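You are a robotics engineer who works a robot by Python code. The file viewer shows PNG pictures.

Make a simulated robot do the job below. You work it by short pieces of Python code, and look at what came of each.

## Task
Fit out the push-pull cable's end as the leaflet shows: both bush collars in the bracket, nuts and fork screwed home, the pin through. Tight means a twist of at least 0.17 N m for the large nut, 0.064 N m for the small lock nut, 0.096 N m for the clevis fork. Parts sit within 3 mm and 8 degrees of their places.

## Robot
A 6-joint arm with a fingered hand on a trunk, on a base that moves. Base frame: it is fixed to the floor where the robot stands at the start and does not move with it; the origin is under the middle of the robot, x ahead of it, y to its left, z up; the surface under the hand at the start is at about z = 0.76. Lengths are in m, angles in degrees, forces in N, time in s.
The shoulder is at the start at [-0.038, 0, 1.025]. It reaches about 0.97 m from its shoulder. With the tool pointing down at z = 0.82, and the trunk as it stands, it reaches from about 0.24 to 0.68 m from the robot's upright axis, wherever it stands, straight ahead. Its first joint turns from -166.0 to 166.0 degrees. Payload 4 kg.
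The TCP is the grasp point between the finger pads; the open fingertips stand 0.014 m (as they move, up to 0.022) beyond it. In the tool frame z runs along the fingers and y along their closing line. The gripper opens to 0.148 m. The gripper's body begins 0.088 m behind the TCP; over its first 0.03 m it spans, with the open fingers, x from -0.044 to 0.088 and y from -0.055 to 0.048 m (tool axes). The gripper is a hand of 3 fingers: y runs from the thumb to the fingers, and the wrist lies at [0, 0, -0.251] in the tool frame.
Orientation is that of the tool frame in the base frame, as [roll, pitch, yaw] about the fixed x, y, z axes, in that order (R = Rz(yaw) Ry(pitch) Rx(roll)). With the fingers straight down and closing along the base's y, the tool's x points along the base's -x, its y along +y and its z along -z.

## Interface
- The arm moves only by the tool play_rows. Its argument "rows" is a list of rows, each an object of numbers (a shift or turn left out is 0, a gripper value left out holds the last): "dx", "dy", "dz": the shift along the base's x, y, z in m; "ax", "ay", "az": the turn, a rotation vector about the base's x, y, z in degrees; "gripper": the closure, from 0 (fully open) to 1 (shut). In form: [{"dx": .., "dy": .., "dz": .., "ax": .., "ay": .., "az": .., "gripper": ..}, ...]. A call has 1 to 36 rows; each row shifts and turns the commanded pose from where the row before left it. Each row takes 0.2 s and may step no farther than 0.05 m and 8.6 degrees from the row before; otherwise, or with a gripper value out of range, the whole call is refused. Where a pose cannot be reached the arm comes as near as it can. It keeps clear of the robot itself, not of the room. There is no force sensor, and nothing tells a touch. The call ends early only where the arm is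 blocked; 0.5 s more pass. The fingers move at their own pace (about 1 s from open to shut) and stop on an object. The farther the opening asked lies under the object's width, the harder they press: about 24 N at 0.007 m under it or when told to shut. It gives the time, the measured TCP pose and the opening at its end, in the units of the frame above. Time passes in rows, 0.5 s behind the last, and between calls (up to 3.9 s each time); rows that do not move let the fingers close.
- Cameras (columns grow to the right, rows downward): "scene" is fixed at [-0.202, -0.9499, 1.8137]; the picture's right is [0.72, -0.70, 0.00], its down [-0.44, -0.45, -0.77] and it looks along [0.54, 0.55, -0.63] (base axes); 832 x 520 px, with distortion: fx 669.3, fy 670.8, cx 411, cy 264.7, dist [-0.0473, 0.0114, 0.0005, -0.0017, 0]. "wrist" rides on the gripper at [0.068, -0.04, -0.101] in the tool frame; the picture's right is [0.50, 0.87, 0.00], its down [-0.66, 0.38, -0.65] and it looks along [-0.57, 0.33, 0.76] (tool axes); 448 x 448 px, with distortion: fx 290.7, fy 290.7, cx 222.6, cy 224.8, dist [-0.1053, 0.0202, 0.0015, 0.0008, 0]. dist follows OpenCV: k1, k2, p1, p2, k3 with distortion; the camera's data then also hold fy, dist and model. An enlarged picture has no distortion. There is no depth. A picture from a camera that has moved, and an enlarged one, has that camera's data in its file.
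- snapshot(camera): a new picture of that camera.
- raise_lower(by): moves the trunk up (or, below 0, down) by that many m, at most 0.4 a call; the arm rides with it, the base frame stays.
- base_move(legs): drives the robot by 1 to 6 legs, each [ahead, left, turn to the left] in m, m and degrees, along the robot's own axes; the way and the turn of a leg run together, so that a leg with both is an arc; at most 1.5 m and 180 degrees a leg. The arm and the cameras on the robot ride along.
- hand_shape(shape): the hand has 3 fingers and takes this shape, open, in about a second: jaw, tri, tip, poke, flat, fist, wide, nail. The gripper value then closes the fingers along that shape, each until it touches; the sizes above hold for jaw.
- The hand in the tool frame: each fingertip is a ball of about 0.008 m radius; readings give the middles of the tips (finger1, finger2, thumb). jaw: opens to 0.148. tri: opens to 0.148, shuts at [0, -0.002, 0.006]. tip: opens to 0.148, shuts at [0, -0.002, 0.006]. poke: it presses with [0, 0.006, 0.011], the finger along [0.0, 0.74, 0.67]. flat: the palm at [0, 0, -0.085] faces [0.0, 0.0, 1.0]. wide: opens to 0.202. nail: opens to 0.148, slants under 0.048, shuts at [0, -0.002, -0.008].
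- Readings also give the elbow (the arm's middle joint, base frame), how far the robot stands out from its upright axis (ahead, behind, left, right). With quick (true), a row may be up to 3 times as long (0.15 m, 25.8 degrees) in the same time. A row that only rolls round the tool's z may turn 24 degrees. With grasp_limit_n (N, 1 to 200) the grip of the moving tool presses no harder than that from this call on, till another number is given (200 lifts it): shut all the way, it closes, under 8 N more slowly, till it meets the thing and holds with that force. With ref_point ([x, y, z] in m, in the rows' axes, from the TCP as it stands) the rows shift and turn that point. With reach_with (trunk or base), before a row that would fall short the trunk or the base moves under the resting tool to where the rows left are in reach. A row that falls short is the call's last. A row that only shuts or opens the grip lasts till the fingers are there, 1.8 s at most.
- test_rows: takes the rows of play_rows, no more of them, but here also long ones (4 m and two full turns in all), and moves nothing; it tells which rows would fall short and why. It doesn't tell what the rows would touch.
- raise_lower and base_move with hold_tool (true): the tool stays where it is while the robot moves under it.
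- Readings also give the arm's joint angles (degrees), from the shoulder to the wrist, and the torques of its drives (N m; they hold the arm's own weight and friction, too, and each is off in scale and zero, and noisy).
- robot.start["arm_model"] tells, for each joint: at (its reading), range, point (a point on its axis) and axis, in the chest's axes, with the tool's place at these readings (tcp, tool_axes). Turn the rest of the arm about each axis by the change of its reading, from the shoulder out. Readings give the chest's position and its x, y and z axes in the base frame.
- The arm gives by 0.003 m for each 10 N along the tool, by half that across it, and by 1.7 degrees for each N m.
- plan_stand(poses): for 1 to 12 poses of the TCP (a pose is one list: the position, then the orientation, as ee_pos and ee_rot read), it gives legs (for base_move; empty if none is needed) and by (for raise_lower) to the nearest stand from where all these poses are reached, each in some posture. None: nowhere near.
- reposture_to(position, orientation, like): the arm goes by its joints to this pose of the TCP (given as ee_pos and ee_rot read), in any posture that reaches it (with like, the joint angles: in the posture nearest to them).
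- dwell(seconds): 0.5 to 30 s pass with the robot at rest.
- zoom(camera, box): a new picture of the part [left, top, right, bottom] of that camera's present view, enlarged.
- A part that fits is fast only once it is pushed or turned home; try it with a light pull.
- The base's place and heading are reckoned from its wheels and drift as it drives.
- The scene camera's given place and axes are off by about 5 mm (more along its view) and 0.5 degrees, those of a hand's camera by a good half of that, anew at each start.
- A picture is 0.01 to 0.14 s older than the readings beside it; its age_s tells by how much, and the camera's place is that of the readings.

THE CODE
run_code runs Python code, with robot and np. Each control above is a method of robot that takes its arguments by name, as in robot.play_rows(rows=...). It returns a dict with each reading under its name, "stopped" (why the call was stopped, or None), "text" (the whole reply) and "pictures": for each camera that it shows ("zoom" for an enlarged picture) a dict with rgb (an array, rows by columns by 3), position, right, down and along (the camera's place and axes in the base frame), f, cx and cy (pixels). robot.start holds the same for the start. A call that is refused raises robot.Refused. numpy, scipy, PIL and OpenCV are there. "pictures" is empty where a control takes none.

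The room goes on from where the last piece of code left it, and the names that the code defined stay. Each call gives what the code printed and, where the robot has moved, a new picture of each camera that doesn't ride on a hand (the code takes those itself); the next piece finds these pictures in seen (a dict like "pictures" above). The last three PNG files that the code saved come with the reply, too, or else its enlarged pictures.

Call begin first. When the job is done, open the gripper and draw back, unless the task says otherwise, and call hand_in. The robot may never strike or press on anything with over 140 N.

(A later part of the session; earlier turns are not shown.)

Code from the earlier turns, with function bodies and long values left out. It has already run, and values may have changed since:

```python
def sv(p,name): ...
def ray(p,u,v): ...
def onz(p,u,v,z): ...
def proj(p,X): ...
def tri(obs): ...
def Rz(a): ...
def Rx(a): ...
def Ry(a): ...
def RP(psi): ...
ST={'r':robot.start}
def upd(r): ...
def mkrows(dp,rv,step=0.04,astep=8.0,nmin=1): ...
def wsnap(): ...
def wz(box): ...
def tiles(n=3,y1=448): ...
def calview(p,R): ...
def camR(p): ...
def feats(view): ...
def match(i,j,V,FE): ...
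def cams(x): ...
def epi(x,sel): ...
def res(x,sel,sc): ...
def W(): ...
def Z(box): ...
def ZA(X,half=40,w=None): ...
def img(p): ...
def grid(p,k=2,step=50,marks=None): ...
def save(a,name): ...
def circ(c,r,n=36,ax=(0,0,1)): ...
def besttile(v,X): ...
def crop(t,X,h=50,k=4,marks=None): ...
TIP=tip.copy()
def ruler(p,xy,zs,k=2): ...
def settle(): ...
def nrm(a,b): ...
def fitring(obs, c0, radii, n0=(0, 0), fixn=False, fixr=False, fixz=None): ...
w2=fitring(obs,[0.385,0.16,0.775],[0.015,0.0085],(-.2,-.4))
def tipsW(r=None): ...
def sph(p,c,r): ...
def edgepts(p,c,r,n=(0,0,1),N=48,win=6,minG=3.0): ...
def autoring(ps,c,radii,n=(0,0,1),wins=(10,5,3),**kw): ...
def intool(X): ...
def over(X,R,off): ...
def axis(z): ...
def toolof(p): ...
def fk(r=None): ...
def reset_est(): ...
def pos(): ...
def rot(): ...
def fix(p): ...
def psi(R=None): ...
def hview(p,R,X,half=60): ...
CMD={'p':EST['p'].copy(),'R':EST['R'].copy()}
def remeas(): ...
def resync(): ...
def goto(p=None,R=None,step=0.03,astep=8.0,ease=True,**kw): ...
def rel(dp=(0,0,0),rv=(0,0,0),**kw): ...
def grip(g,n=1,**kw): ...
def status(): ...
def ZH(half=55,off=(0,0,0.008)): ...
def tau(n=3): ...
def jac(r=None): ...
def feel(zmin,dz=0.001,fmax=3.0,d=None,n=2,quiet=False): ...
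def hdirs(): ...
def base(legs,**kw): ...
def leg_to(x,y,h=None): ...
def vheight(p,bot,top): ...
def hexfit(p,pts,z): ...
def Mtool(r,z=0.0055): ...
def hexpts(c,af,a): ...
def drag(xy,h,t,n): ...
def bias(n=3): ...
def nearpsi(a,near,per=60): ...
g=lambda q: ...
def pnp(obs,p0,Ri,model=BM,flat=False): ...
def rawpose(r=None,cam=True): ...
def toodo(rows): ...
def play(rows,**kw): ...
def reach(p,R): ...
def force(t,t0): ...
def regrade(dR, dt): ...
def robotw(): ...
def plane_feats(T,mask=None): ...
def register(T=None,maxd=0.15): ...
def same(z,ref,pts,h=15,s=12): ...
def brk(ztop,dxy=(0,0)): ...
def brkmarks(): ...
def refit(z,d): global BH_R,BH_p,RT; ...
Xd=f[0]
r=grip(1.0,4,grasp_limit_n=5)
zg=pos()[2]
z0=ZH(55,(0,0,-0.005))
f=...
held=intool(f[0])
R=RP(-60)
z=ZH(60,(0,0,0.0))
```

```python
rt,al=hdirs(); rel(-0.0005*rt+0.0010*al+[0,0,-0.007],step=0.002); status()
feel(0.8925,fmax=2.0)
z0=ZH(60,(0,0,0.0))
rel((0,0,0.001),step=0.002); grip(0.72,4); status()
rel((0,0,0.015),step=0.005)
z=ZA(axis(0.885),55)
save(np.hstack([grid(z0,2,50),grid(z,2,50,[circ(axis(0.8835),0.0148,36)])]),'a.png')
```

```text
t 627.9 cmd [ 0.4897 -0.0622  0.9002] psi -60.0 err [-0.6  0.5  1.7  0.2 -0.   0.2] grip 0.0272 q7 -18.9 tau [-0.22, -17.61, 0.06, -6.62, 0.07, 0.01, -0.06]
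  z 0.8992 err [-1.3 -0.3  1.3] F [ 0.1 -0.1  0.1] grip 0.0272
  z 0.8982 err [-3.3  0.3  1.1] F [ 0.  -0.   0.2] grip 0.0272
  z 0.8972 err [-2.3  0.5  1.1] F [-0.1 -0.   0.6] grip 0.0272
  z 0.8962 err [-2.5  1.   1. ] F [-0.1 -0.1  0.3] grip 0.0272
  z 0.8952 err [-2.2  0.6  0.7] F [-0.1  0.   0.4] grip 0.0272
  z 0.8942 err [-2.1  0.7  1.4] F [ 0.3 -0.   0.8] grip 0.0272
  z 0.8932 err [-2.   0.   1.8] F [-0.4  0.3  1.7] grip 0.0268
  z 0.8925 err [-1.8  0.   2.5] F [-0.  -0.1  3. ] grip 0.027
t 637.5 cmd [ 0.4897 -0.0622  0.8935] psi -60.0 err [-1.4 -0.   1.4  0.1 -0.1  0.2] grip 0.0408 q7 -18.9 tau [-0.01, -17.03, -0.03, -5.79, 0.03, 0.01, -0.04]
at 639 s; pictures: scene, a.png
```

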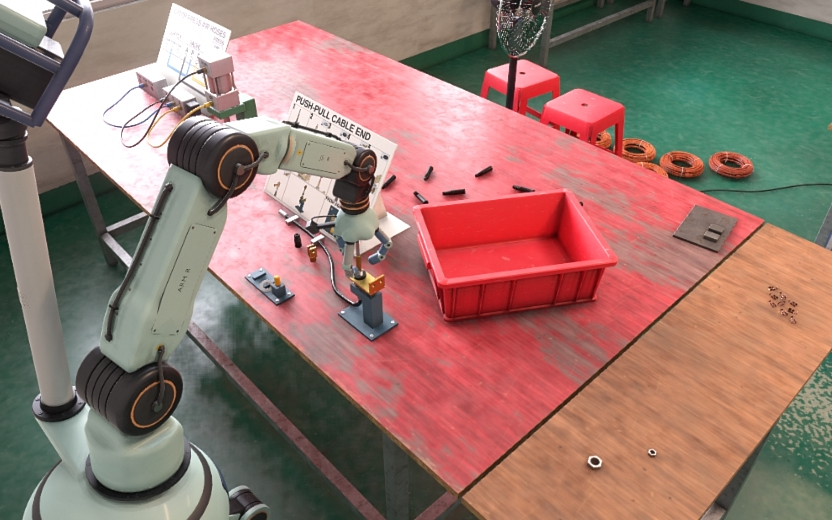

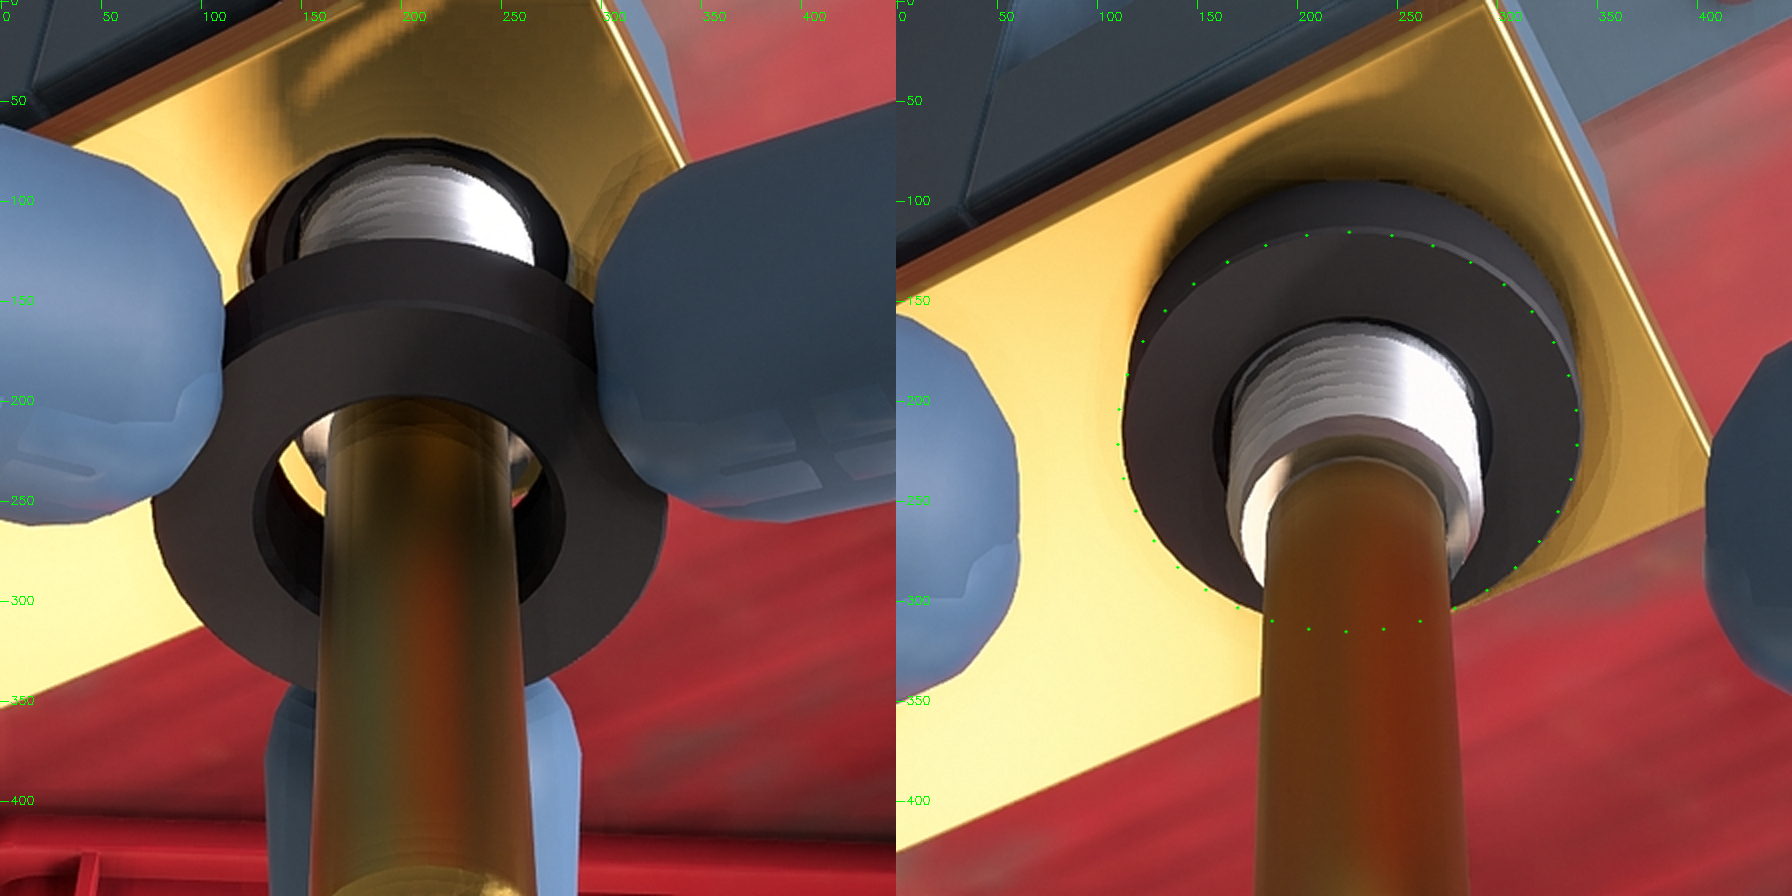

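```python
rel((0,0,0.115),step=0.015); upd(robot.hand_shape(shape='jaw'))
def sideview(zt=0.875,X=None,half=45):
    goto((0.345,-0.115,1.03),RP(-30)); goto((0.335,-0.115,zt),RP(-30),step=0.025)
    w=W(); z=ZA(axis(0.882) if X is None else X,half,w); return z
def up(a): return np.ascontiguousarray(a[::-1,::-1])
z=sideview(0.875,half=35); save(up(grid(z,2,0)),'a.png')
goto((0.335,-0.115,0.93)); HV=[]
Xw=w2[0]
hview((0.378,0.165,0.88),RP(-30),Xw,55)
hview((0.378,0.165,0.88),RP(-120),Xw,55)
mk=[circ(w2[0],r,24,w2[1]) for r in w2[2]]
save(np.hstack([grid(z,2,50,mk) for z in HV]),'b.png')
```

```text
t 650.2 cmd [0.378 0.165 0.88 ] psi -30.0 err [-2.   1.8  2.3 -0.1  0.1  0.2] grip 0.1476 q7 -16.6 tau [-2.32, -17.11, 0.08, -6.23, 0.1, 0.03, 0.0]
t 653.3 cmd [0.378 0.165 0.88 ] psi -120.0 err [-1.6  0.3  1.6  0.   0.2 -0.1] grip 0.1476 q7 73.5 tau [-1.41, -17.13, -0.05, -6.45, 0.12, 0.04, -0.06]
at 653 s; pictures: scene, a.png, b.png
```

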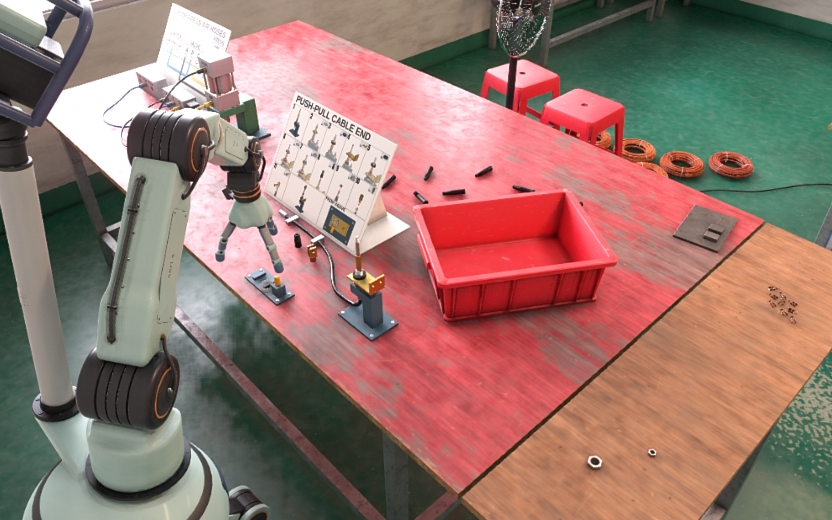

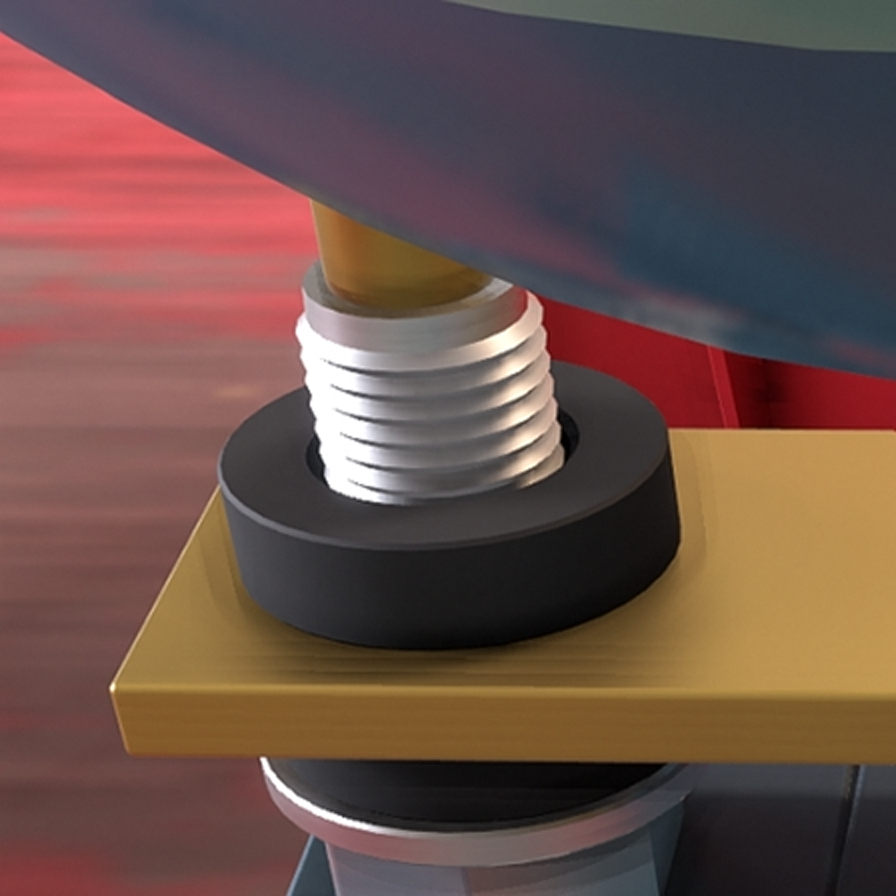

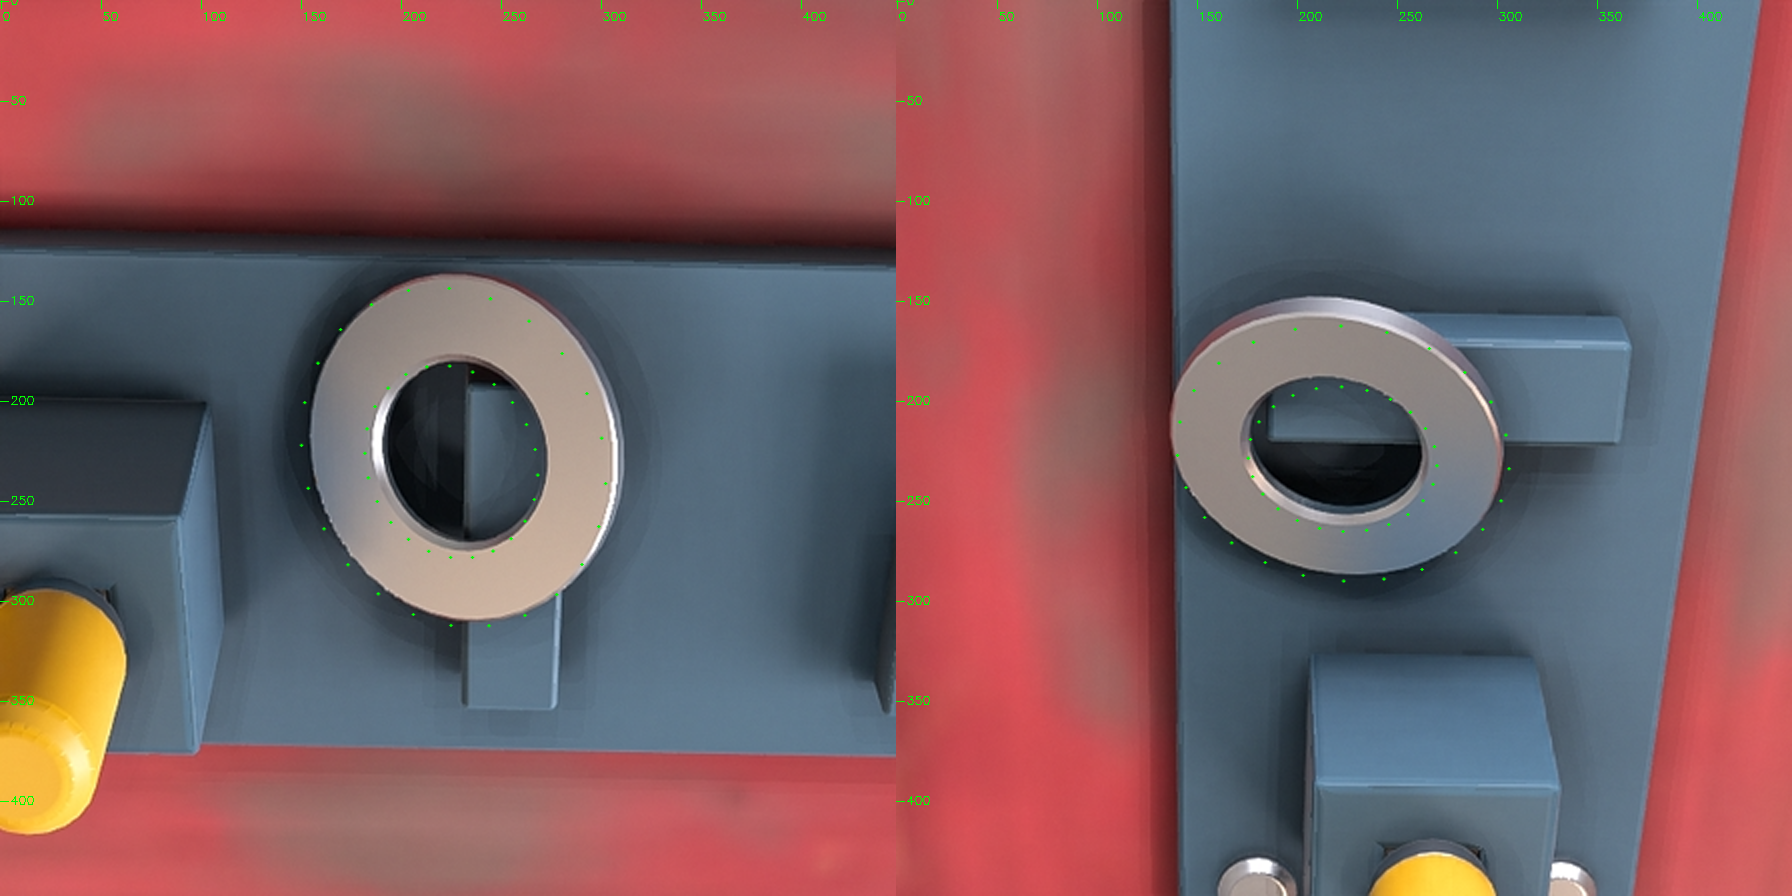

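```python
obs=[(HV[0],0,[(156,215),(307,224),(226,138),(238,309)]),(HV[0],1,[(186,218),(274,226),(228,177),(234,275)]),
(HV[1],0,[(139,211),(302,228),(212,158),(232,287)]),(HV[1],1,[(173,216),(266,225),(215,188),(226,263)])]
w2=fitring(obs,w2[0],[0.0156,0.009],(-.1,-.4)); print(w2)
RG=dict(fa=tri([(HV[0],233,354),(HV[1],361,221)]),fb=tri([(HV[0],277,354),(HV[1],367,173)]),na=tri([(HV[0],234,194),(HV[1],187,220)]),blk_n=tri([(HV[0],90,258),(HV[1],212,393)]),blk_f=tri([(HV[0],97,376),(HV[1],331,394)]))
for k_,v_ in RG.items(): print(k_,v_)
goto((0.37,0.19,0.92),RP(-120))
r=upd(robot.hand_shape(shape='poke')); print(r['fingertips']); r=grip(0,2); print(r['fingertips'],r['grip_width'])
sv(W(),'a.png'); r=robot.zoom(camera='scene',box=[190,170,330,310]); sv(r['pictures']['zoom'],'b.png')
```

```text
(array([0.3807, 0.1618, 0.7736]), array([-0.1622, -0.3648,  0.9168]), array([0.0156, 0.0091]), 0.1657161336600436)
fa (array([0.4078, 0.1624, 0.7725]), [0.05, 0.05])
fb (array([0.4079, 0.1715, 0.7725]), [0.18, 0.18])
na (array([0.3746, 0.1627, 0.7728]), [0.06, 0.06])
blk_n (array([0.3792, 0.137 , 0.7925]), [0.41, 0.41])
blk_f (array([0.4023, 0.1366, 0.7924]), [0.12, 0.12])
[[0.0141, 0.0097, -0.03], [-0.0148, 0.0086, -0.0311], [0.0006, 0.002, 0.0059]]
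[[0.0157, 0.0089, -0.0325], [-0.0168, 0.0095, -0.0332], [0.0001, 0.0002, 0.006]] 0.0003
at 657 s; pictures: scene, a.png, b.png
```

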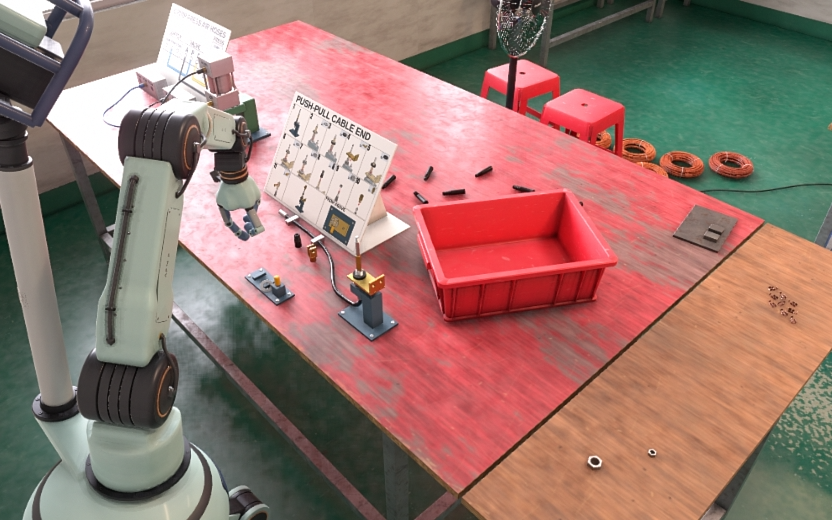

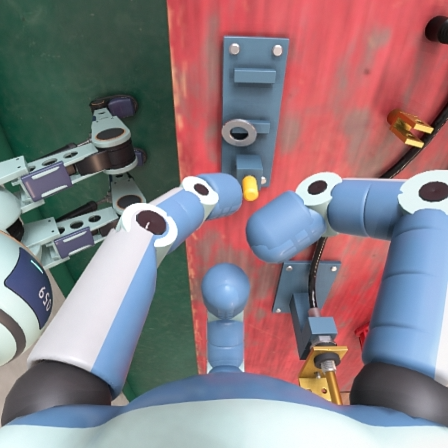

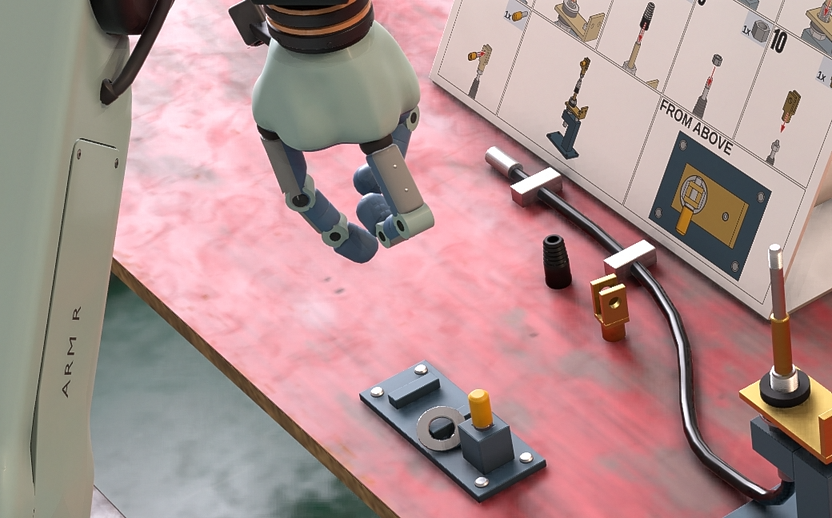

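```python
Pp=np.array([0.3905,0.1687,0.7755])
goto(np.r_[Pp[:2],0.86],RP(-180)); status()
goto(np.r_[Pp[:2],0.81]-bias(1),step=0.01); status(); print(ST['r']['fingertips'])
goto(np.r_[Pp[:2],0.799]-bias(2),step=0.004); status()
z0=ZA(w2[0],55)
feel(0.787,fmax=2.0)
z=ZA(w2[0],55); mk=[circ(w2[0],r,24,w2[1]) for r in w2[2]]
save(np.hstack([grid(q,2,50,mk+[np.array([v[0] for v in RG.values()])]) for q in (z0,z)]),'a.png')
r=robot.zoom(camera='scene',box=[235,245,315,310]); sv(r['pictures']['zoom'],'b.png')
```

```text
t 658.9 cmd [0.3905 0.1687 0.86  ] psi 180.0 err [-1.7 -0.1  1.   0.2 -0.1  0.1] grip 0.0003 q7 132.7 tau [-1.18, -18.12, -0.04, -6.13, 0.14, -0.08, -0.06]
t 660.9 cmd [0.3922 0.1688 0.81  ] psi 180.0 err [-2.7 -0.2  1.6  0.2  0.   0.1] grip 0.0003 q7 133.1 tau [-2.0, -18.73, -0.15, -5.57, 0.04, -0.01, -0.01]
[[0.0157, 0.0089, -0.0325], [-0.0168, 0.0095, -0.0332], [0.0001, 0.0002, 0.006]]
t 661.9 cmd [0.3927 0.1688 0.799 ] psi 180.0 err [-3.2  0.3  0.8  0.2  0.   0.1] grip 0.0003 q7 133.3 tau [-1.89, -19.02, -0.13, -5.42, 0.08, -0.08, 0.01]
  z 0.7980 err [-3.3  0.3  1.9] F [ 0.1 -0.   0.4] grip 0.0003
  z 0.7970 err [-3.1 -0.4  1.1] F [ 0.1  0.  -0.4] grip 0.0003
  z 0.7960 err [-2.   0.1  1.7] F [ 0.   0.  -0.1] grip 0.0003
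  z 0.7950 err [-2.1 -0.2  1.8] F [-0.1 -0.1  0.2] grip 0.0003
  z 0.7940 err [-2.   0.3  1.2] F [ 0.  -0.1  0.1] grip 0.0003
  z 0.7930 err [-0.9  0.   1.8] F [ 0.1 -0.  -0.2] grip 0.0003
  z 0.7920 err [-1.1 -0.3  2.6] F [ 0.   0.1 -0.4] grip 0.0003
  z 0.7910 err [-2.  -0.2  2.5] F [-0.1  0.1 -0.6] grip 0.0003
  z 0.7900 err [-2.3  0.5  2.4] F [-0.   0.   0.1] grip 0.0003
  z 0.7890 err [-2.1  0.4  2.8] F [0.3 0.3 2.5] grip 0.0003
at 671 s; pictures: scene, a.png, b.png
```

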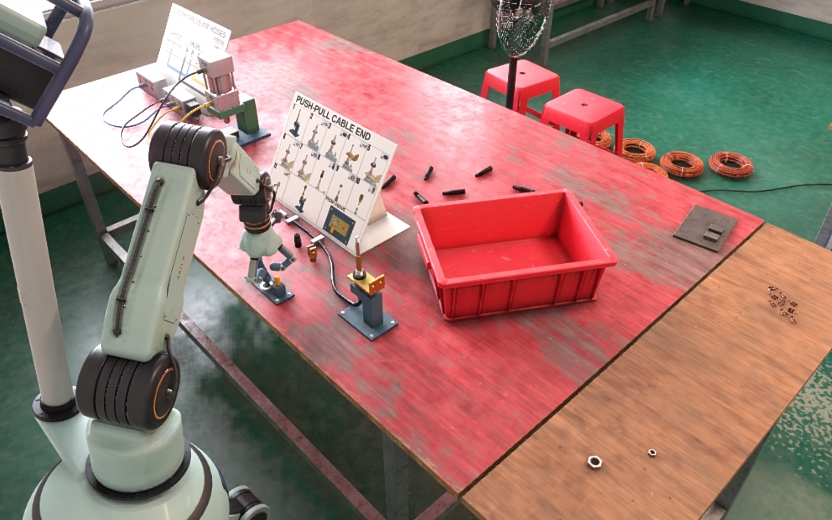

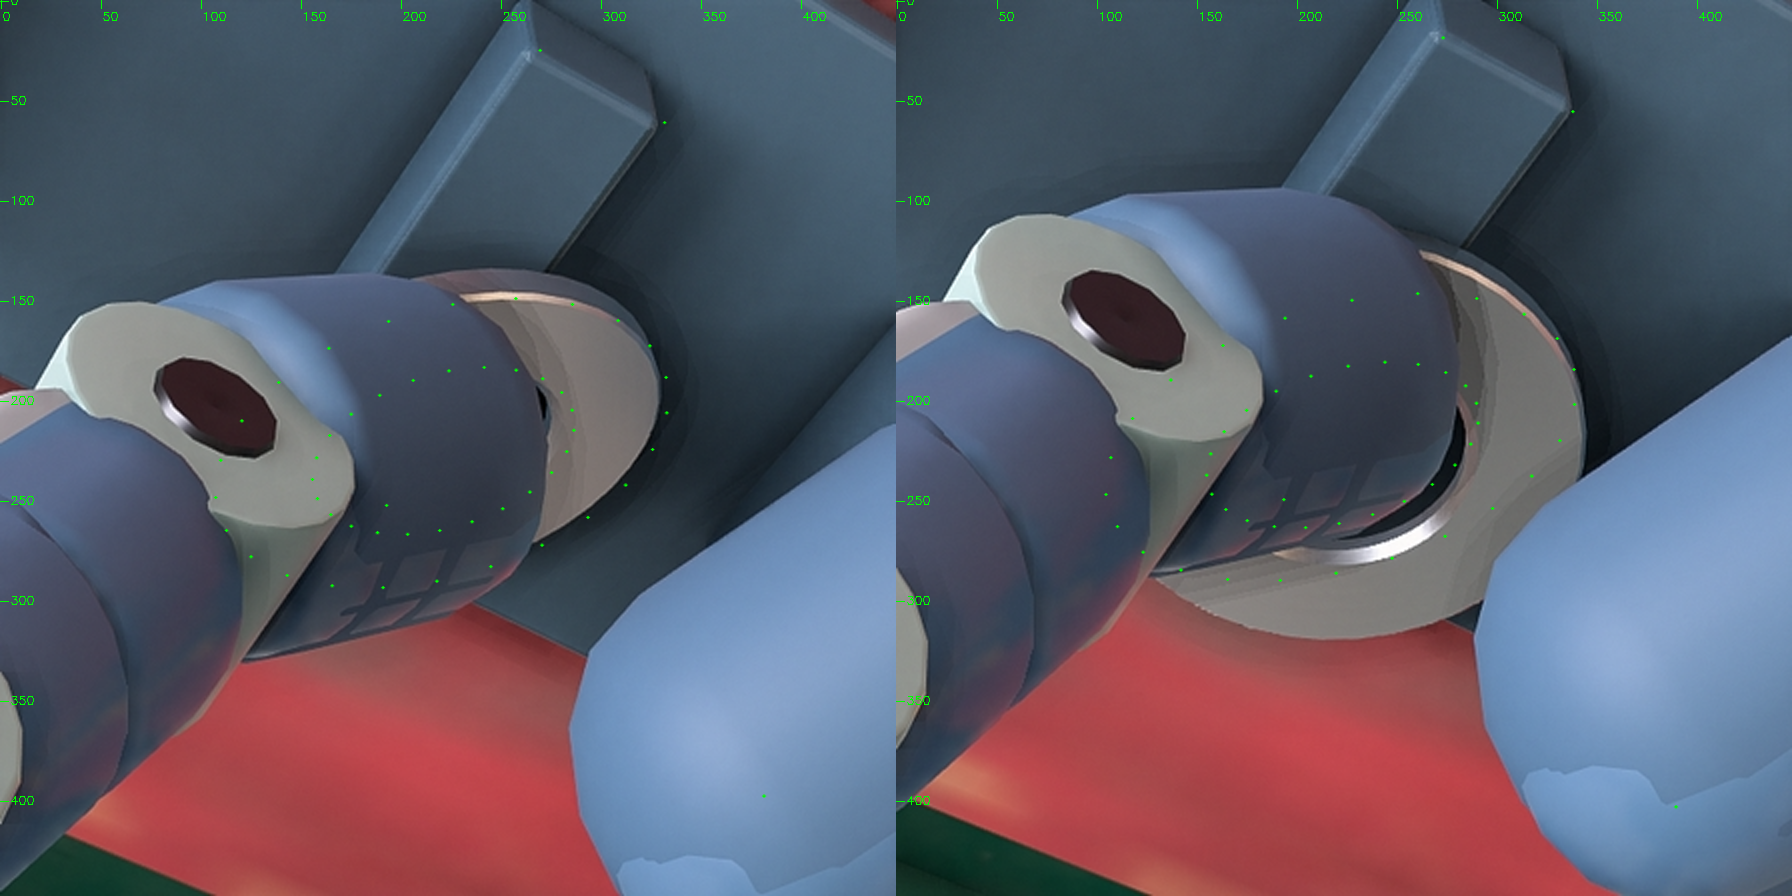

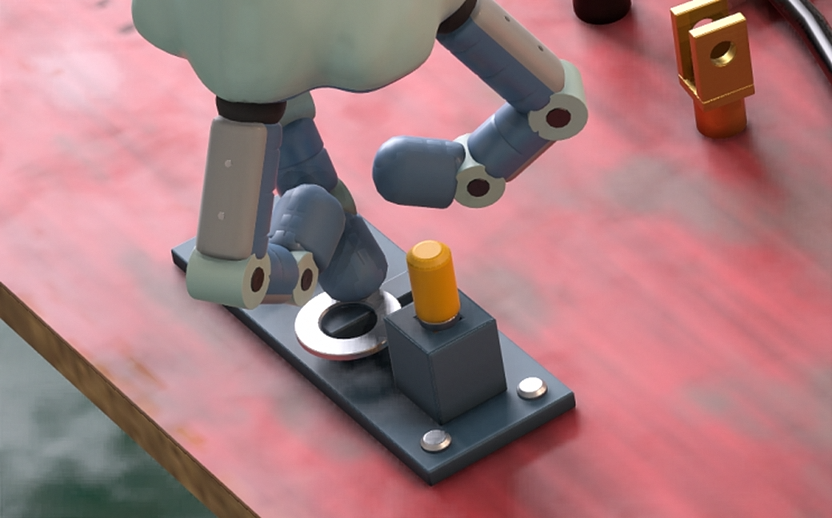

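```python
f=fitring([(z,0,[(300,139),(342,210),(220,319),(160,304)]),(z,1,[(286,222),(240,279)])],w2[0],[0.0156,0.009],fixn=True,fixr=True,fixz=0.7755); print(f,'tip',tipsW()[2])
rel((0.008,0.002,-0.0003),step=0.001); status()
z=ZA(f[0]+[0.006,0.002,0],55); print('tip',tipsW()[2])
save(grid(z,2,50,[circ(f[0],0.0156,24),np.array([v[0] for v in RG.values()])]),'a.png')
r=robot.zoom(camera='scene',box=[235,245,315,310]); sv(r['pictures']['zoom'],'b.png')
```

```text
(array([0.3814, 0.1627, 0.7755]), array([0., 0., 1.]), array([0.0156, 0.009 ]), 0.3546020625869579) tip [0.3906 0.1691 0.7858]
t 672.8 cmd [0.4007 0.1708 0.7887] psi 180.0 err [-1.7 -0.9  3.3  0.2 -0.   0.1] grip 0.0003 q7 132.5 tau [-1.27, -17.98, 0.01, -5.28, 0.05, -0.07, -0.06]
tip [0.3991 0.1697 0.786 ]
at 673 s; pictures: scene, a.png, b.png
```

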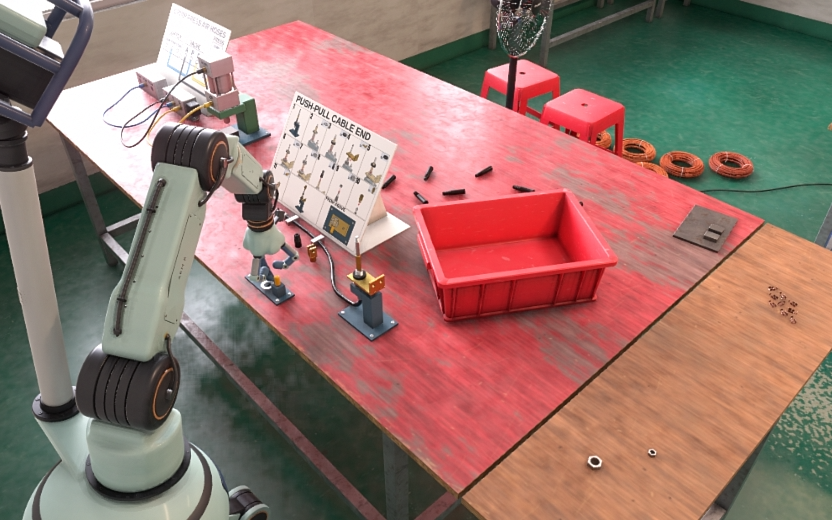

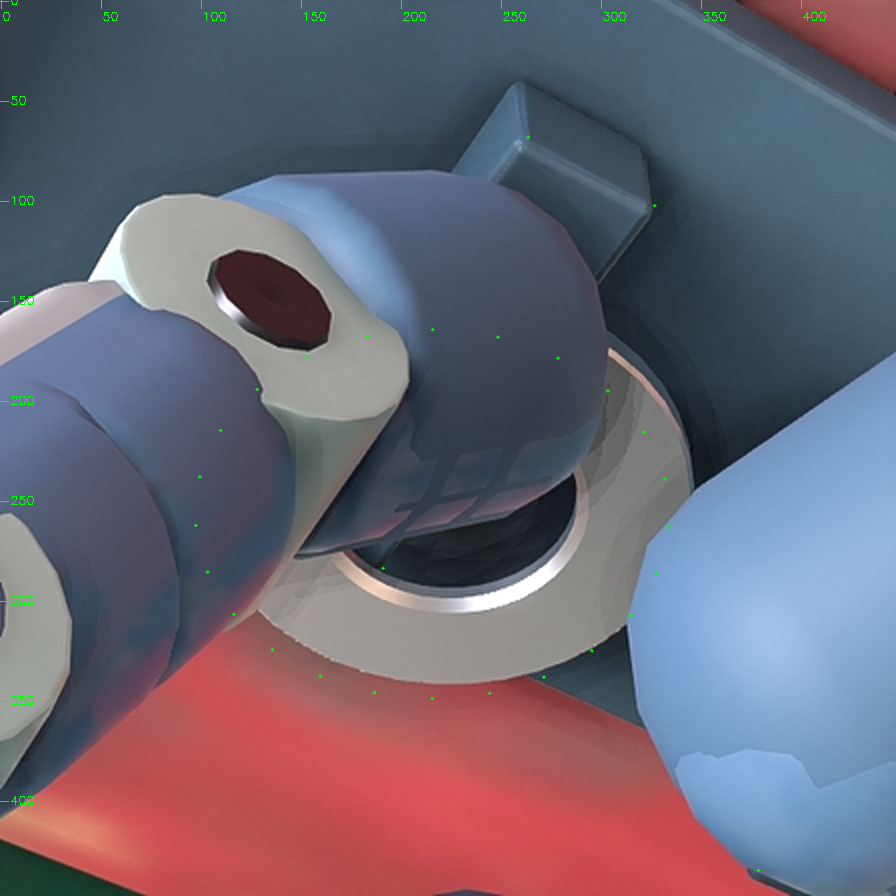

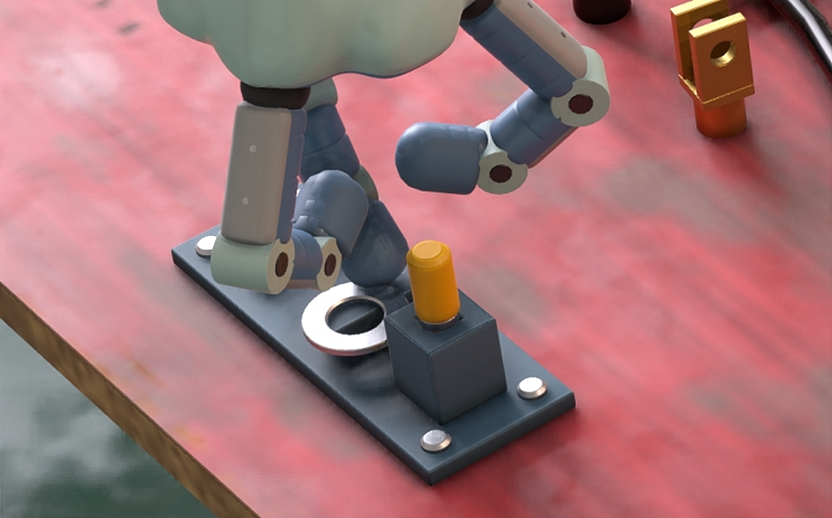

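```python
rel((0,0,0.006),step=0.001); rel((0,0.0,0.03),step=0.008); rel((0,0.025,0.0),step=0.01); status()
z=ZA(w2[0],55); save(grid(z,2,50,[circ(w2[0],r,24,w2[1]) for r in w2[2]]+[np.array([v[0] for v in RG.values()])]),'a.png')
r=robot.zoom(camera='scene',box=[235,245,315,310]); sv(r['pictures']['zoom'],'b.png')
```

```text
t 677.1 cmd [0.4007 0.1958 0.8247] psi 180.0 err [-1.7 -0.4  1.9  0.2 -0.   0.2] grip 0.0003 q7 134.1 tau [-2.21, -19.32, -0.12, -6.25, 0.07, 0.03, -0.02]
at 677 s; pictures: scene, a.png, b.png
```

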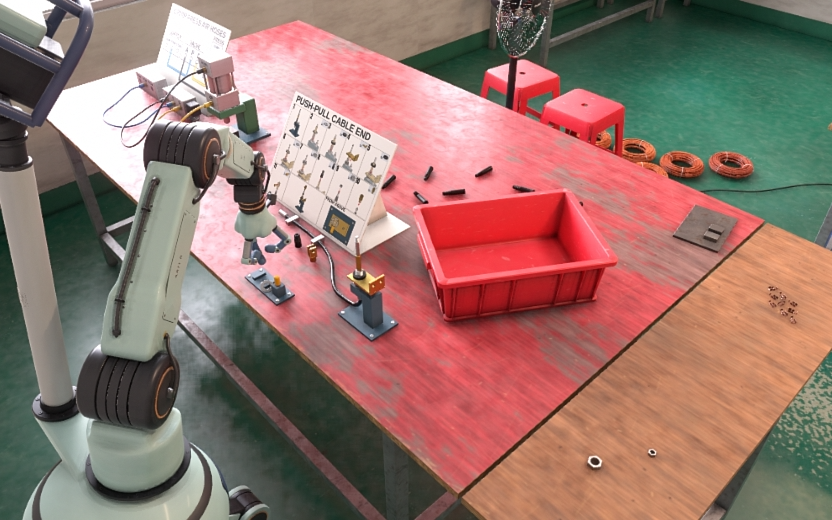

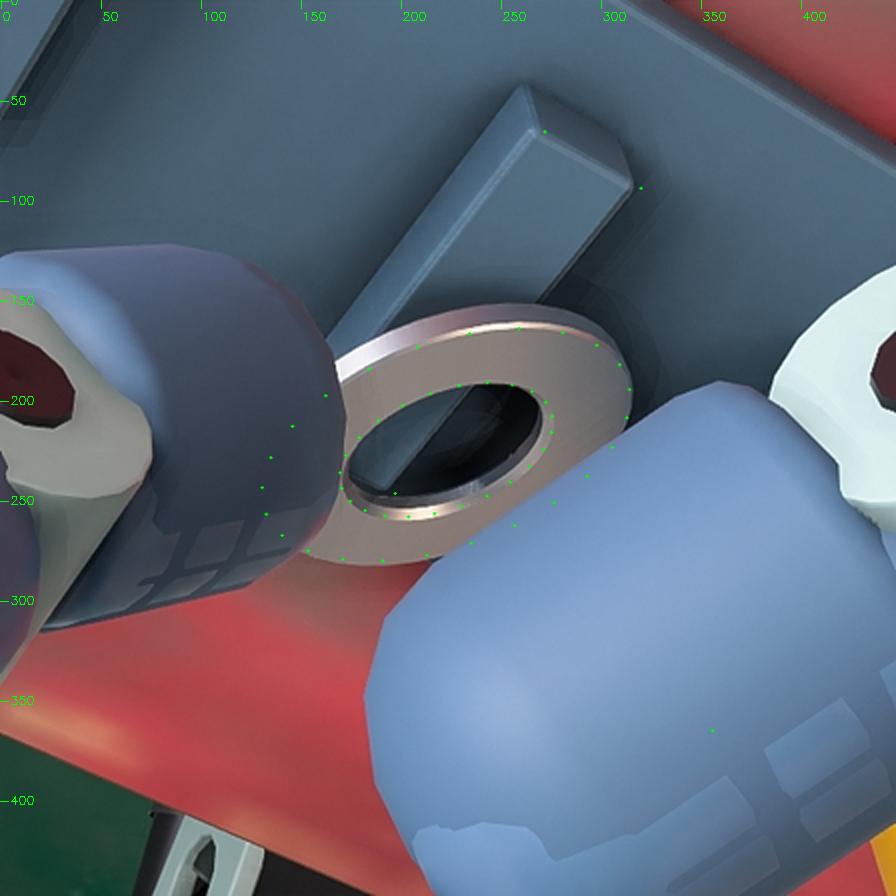

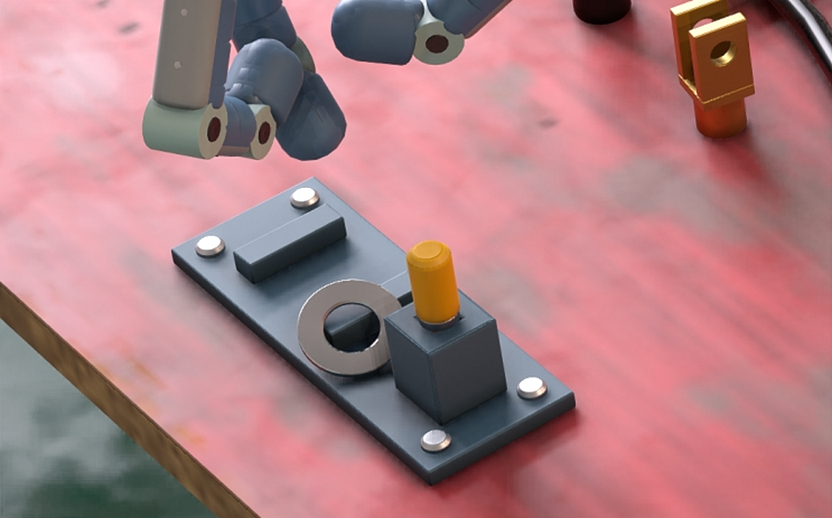

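```python
goto(np.array([0.3835,0.1635,0.815])-bias(3),step=0.008); goto(np.array([0.3835,0.1635,0.795])-bias(3),step=0.004); status()
feel(0.7845,fmax=2.0)
z0=ZA(w2[0],55); print('tip',tipsW()[2])
t0=tau(2)
rel((0.0035,0.0025,0.0003),step=0.0007); status(); print('tip',tipsW()[2],force(tau(2),t0))
z=ZA(w2[0],55)
mk=[circ([0.3875,0.167,0.7755],0.0156,24),np.array([v[0] for v in RG.values()])]
save(np.hstack([grid(q,2,50,mk) for q in (z0,z)]),'a.png')
r=robot.zoom(camera='scene',box=[235,245,315,310]); sv(r['pictures']['zoom'],'b.png')
```

```text
t 680.3 cmd [0.3849 0.1638 0.795 ] psi 180.0 err [-1.4 -0.2  2.2  0.2  0.   0.1] grip 0.0003 q7 133.4 tau [-1.57, -19.12, 0.0, -5.09, 0.04, -0.07, 0.0]
  z 0.7940 err [-1.9  0.3  2.1] F [ 0.3 -0.  -0.4] grip 0.0003
  z 0.7930 err [-1.8 -0.   3.3] F [ 0.   0.  -0.1] grip 0.0003
  z 0.7920 err [-1.8  0.5  2.5] F [ 0.1  0.  -0.1] grip 0.0003
  z 0.7910 err [-1.1 -0.1  3.2] F [-0.1 -0.1 -0.2] grip 0.0003
  z 0.7900 err [-1.2 -0.6  2.5] F [ 0.1 -0.   0.1] grip 0.0003
  z 0.7890 err [-0.1 -0.2  3. ] F [ 0.  -0.2 -0.9] grip 0.0003
  z 0.7880 err [-1.7  0.6  3.3] F [ 0.2 -0.1 -0.7] grip 0.0003
  z 0.7870 err [-0.8  0.5  2.7] F [ 0.1  0.  -0.3] grip 0.0003
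  z 0.7860 err [-1.3 -1.   3.3] F [-0.1 -0.   0.5] grip 0.0003
  z 0.7850 err [-1.8  0.1  3.8] F [ 0.5 -0.4  1.1] grip 0.0003
  z 0.7845 err [-2.2 -0.2  3.7] F [ 0.2 -1.2  3.1] grip 0.0003
tip [0.3831 0.1633 0.7831]
t 692.8 cmd [0.3884 0.1663 0.7848] psi 180.0 err [-1.7 -0.4  4.6  0.1 -0.   0.1] grip 0.0003 q7 133.5 tau [-1.96, -16.22, 0.06, -5.4, 0.34, -0.54, -0.14]
tip [0.3872 0.1654 0.7838] [-0.8665 -0.5441  2.1232]
at 693 s; pictures: scene, a.png, b.png
```

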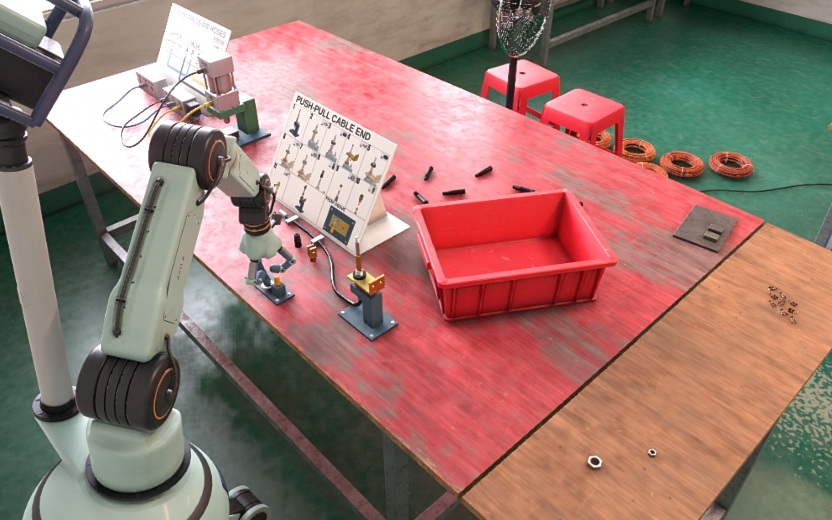

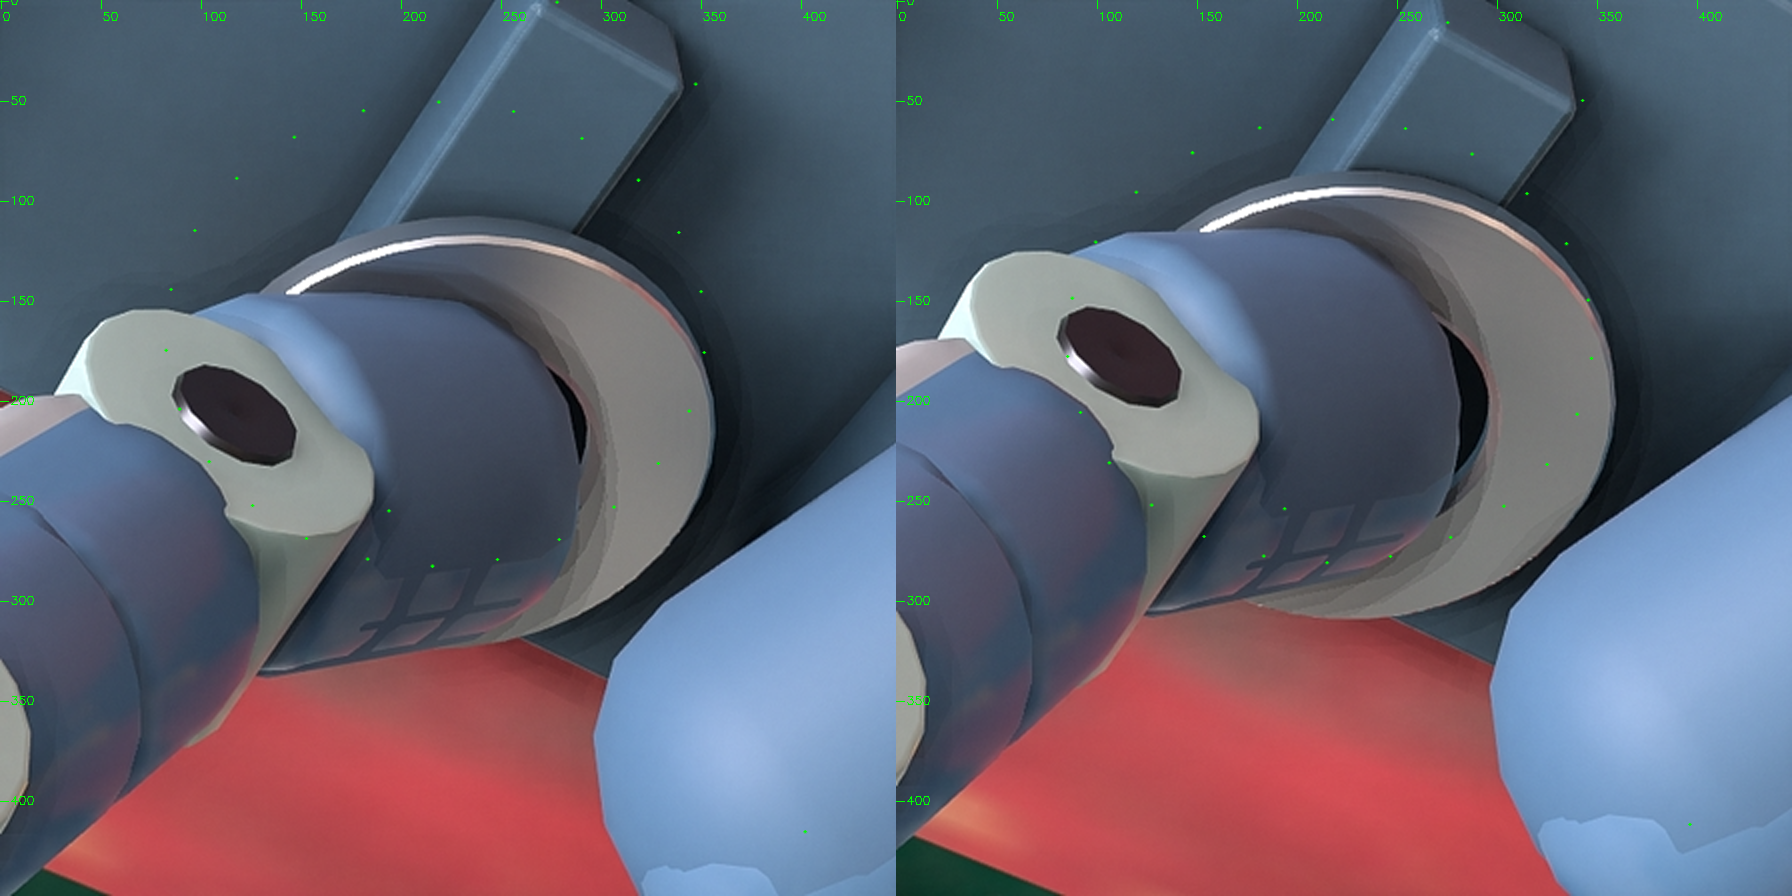

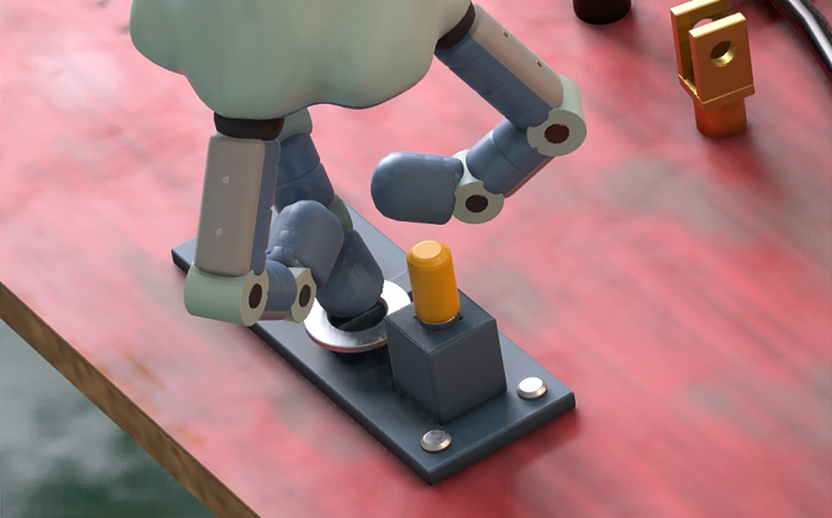

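```python
def wfit(z,pts,ridge):
    f=fitring([(z,0,pts)],[0.385,0.164,0.7755],[0.0156],fixn=True,fixr=True,fixz=0.7755)
    off=np.mean([RG[k][0]-onz(z,*uv,0.7725) for k,uv in ridge.items()],0); print('washer',f[0]+off*[1,1,0],f[3]); return f[0]+off*[1,1,0]
c=wfit(z,[(160,112),(225,97),(310,122),(357,200),(310,285),(235,309)],dict(fb=(269,17),fa=(338,54)))
rel((0.001,0.004,0.0005),step=0.0007); status(); print('tip',tipsW()[2],force(tau(2),t0))
z=ZA(w2[0],55)
save(grid(z,2,50,mk),'a.png')
r=robot.zoom(camera='scene',box=[235,245,315,310]); sv(r['pictures']['zoom'],'b.png')
```

```text
washer [0.385  0.1632 0.7755] 0.11901806054648201
t 694.8 cmd [0.3894 0.1703 0.7853] psi 180.0 err [-2.2 -1.   3.8  0.1 -0.   0.1] grip 0.0003 q7 133.8 tau [-2.61, -16.17, 0.1, -4.74, 0.3, -0.23, 0.0]
tip [0.3878 0.1689 0.7831] [ 0.3069 -0.0099  1.2794]
at 695 s; pictures: scene, a.png, b.png
```

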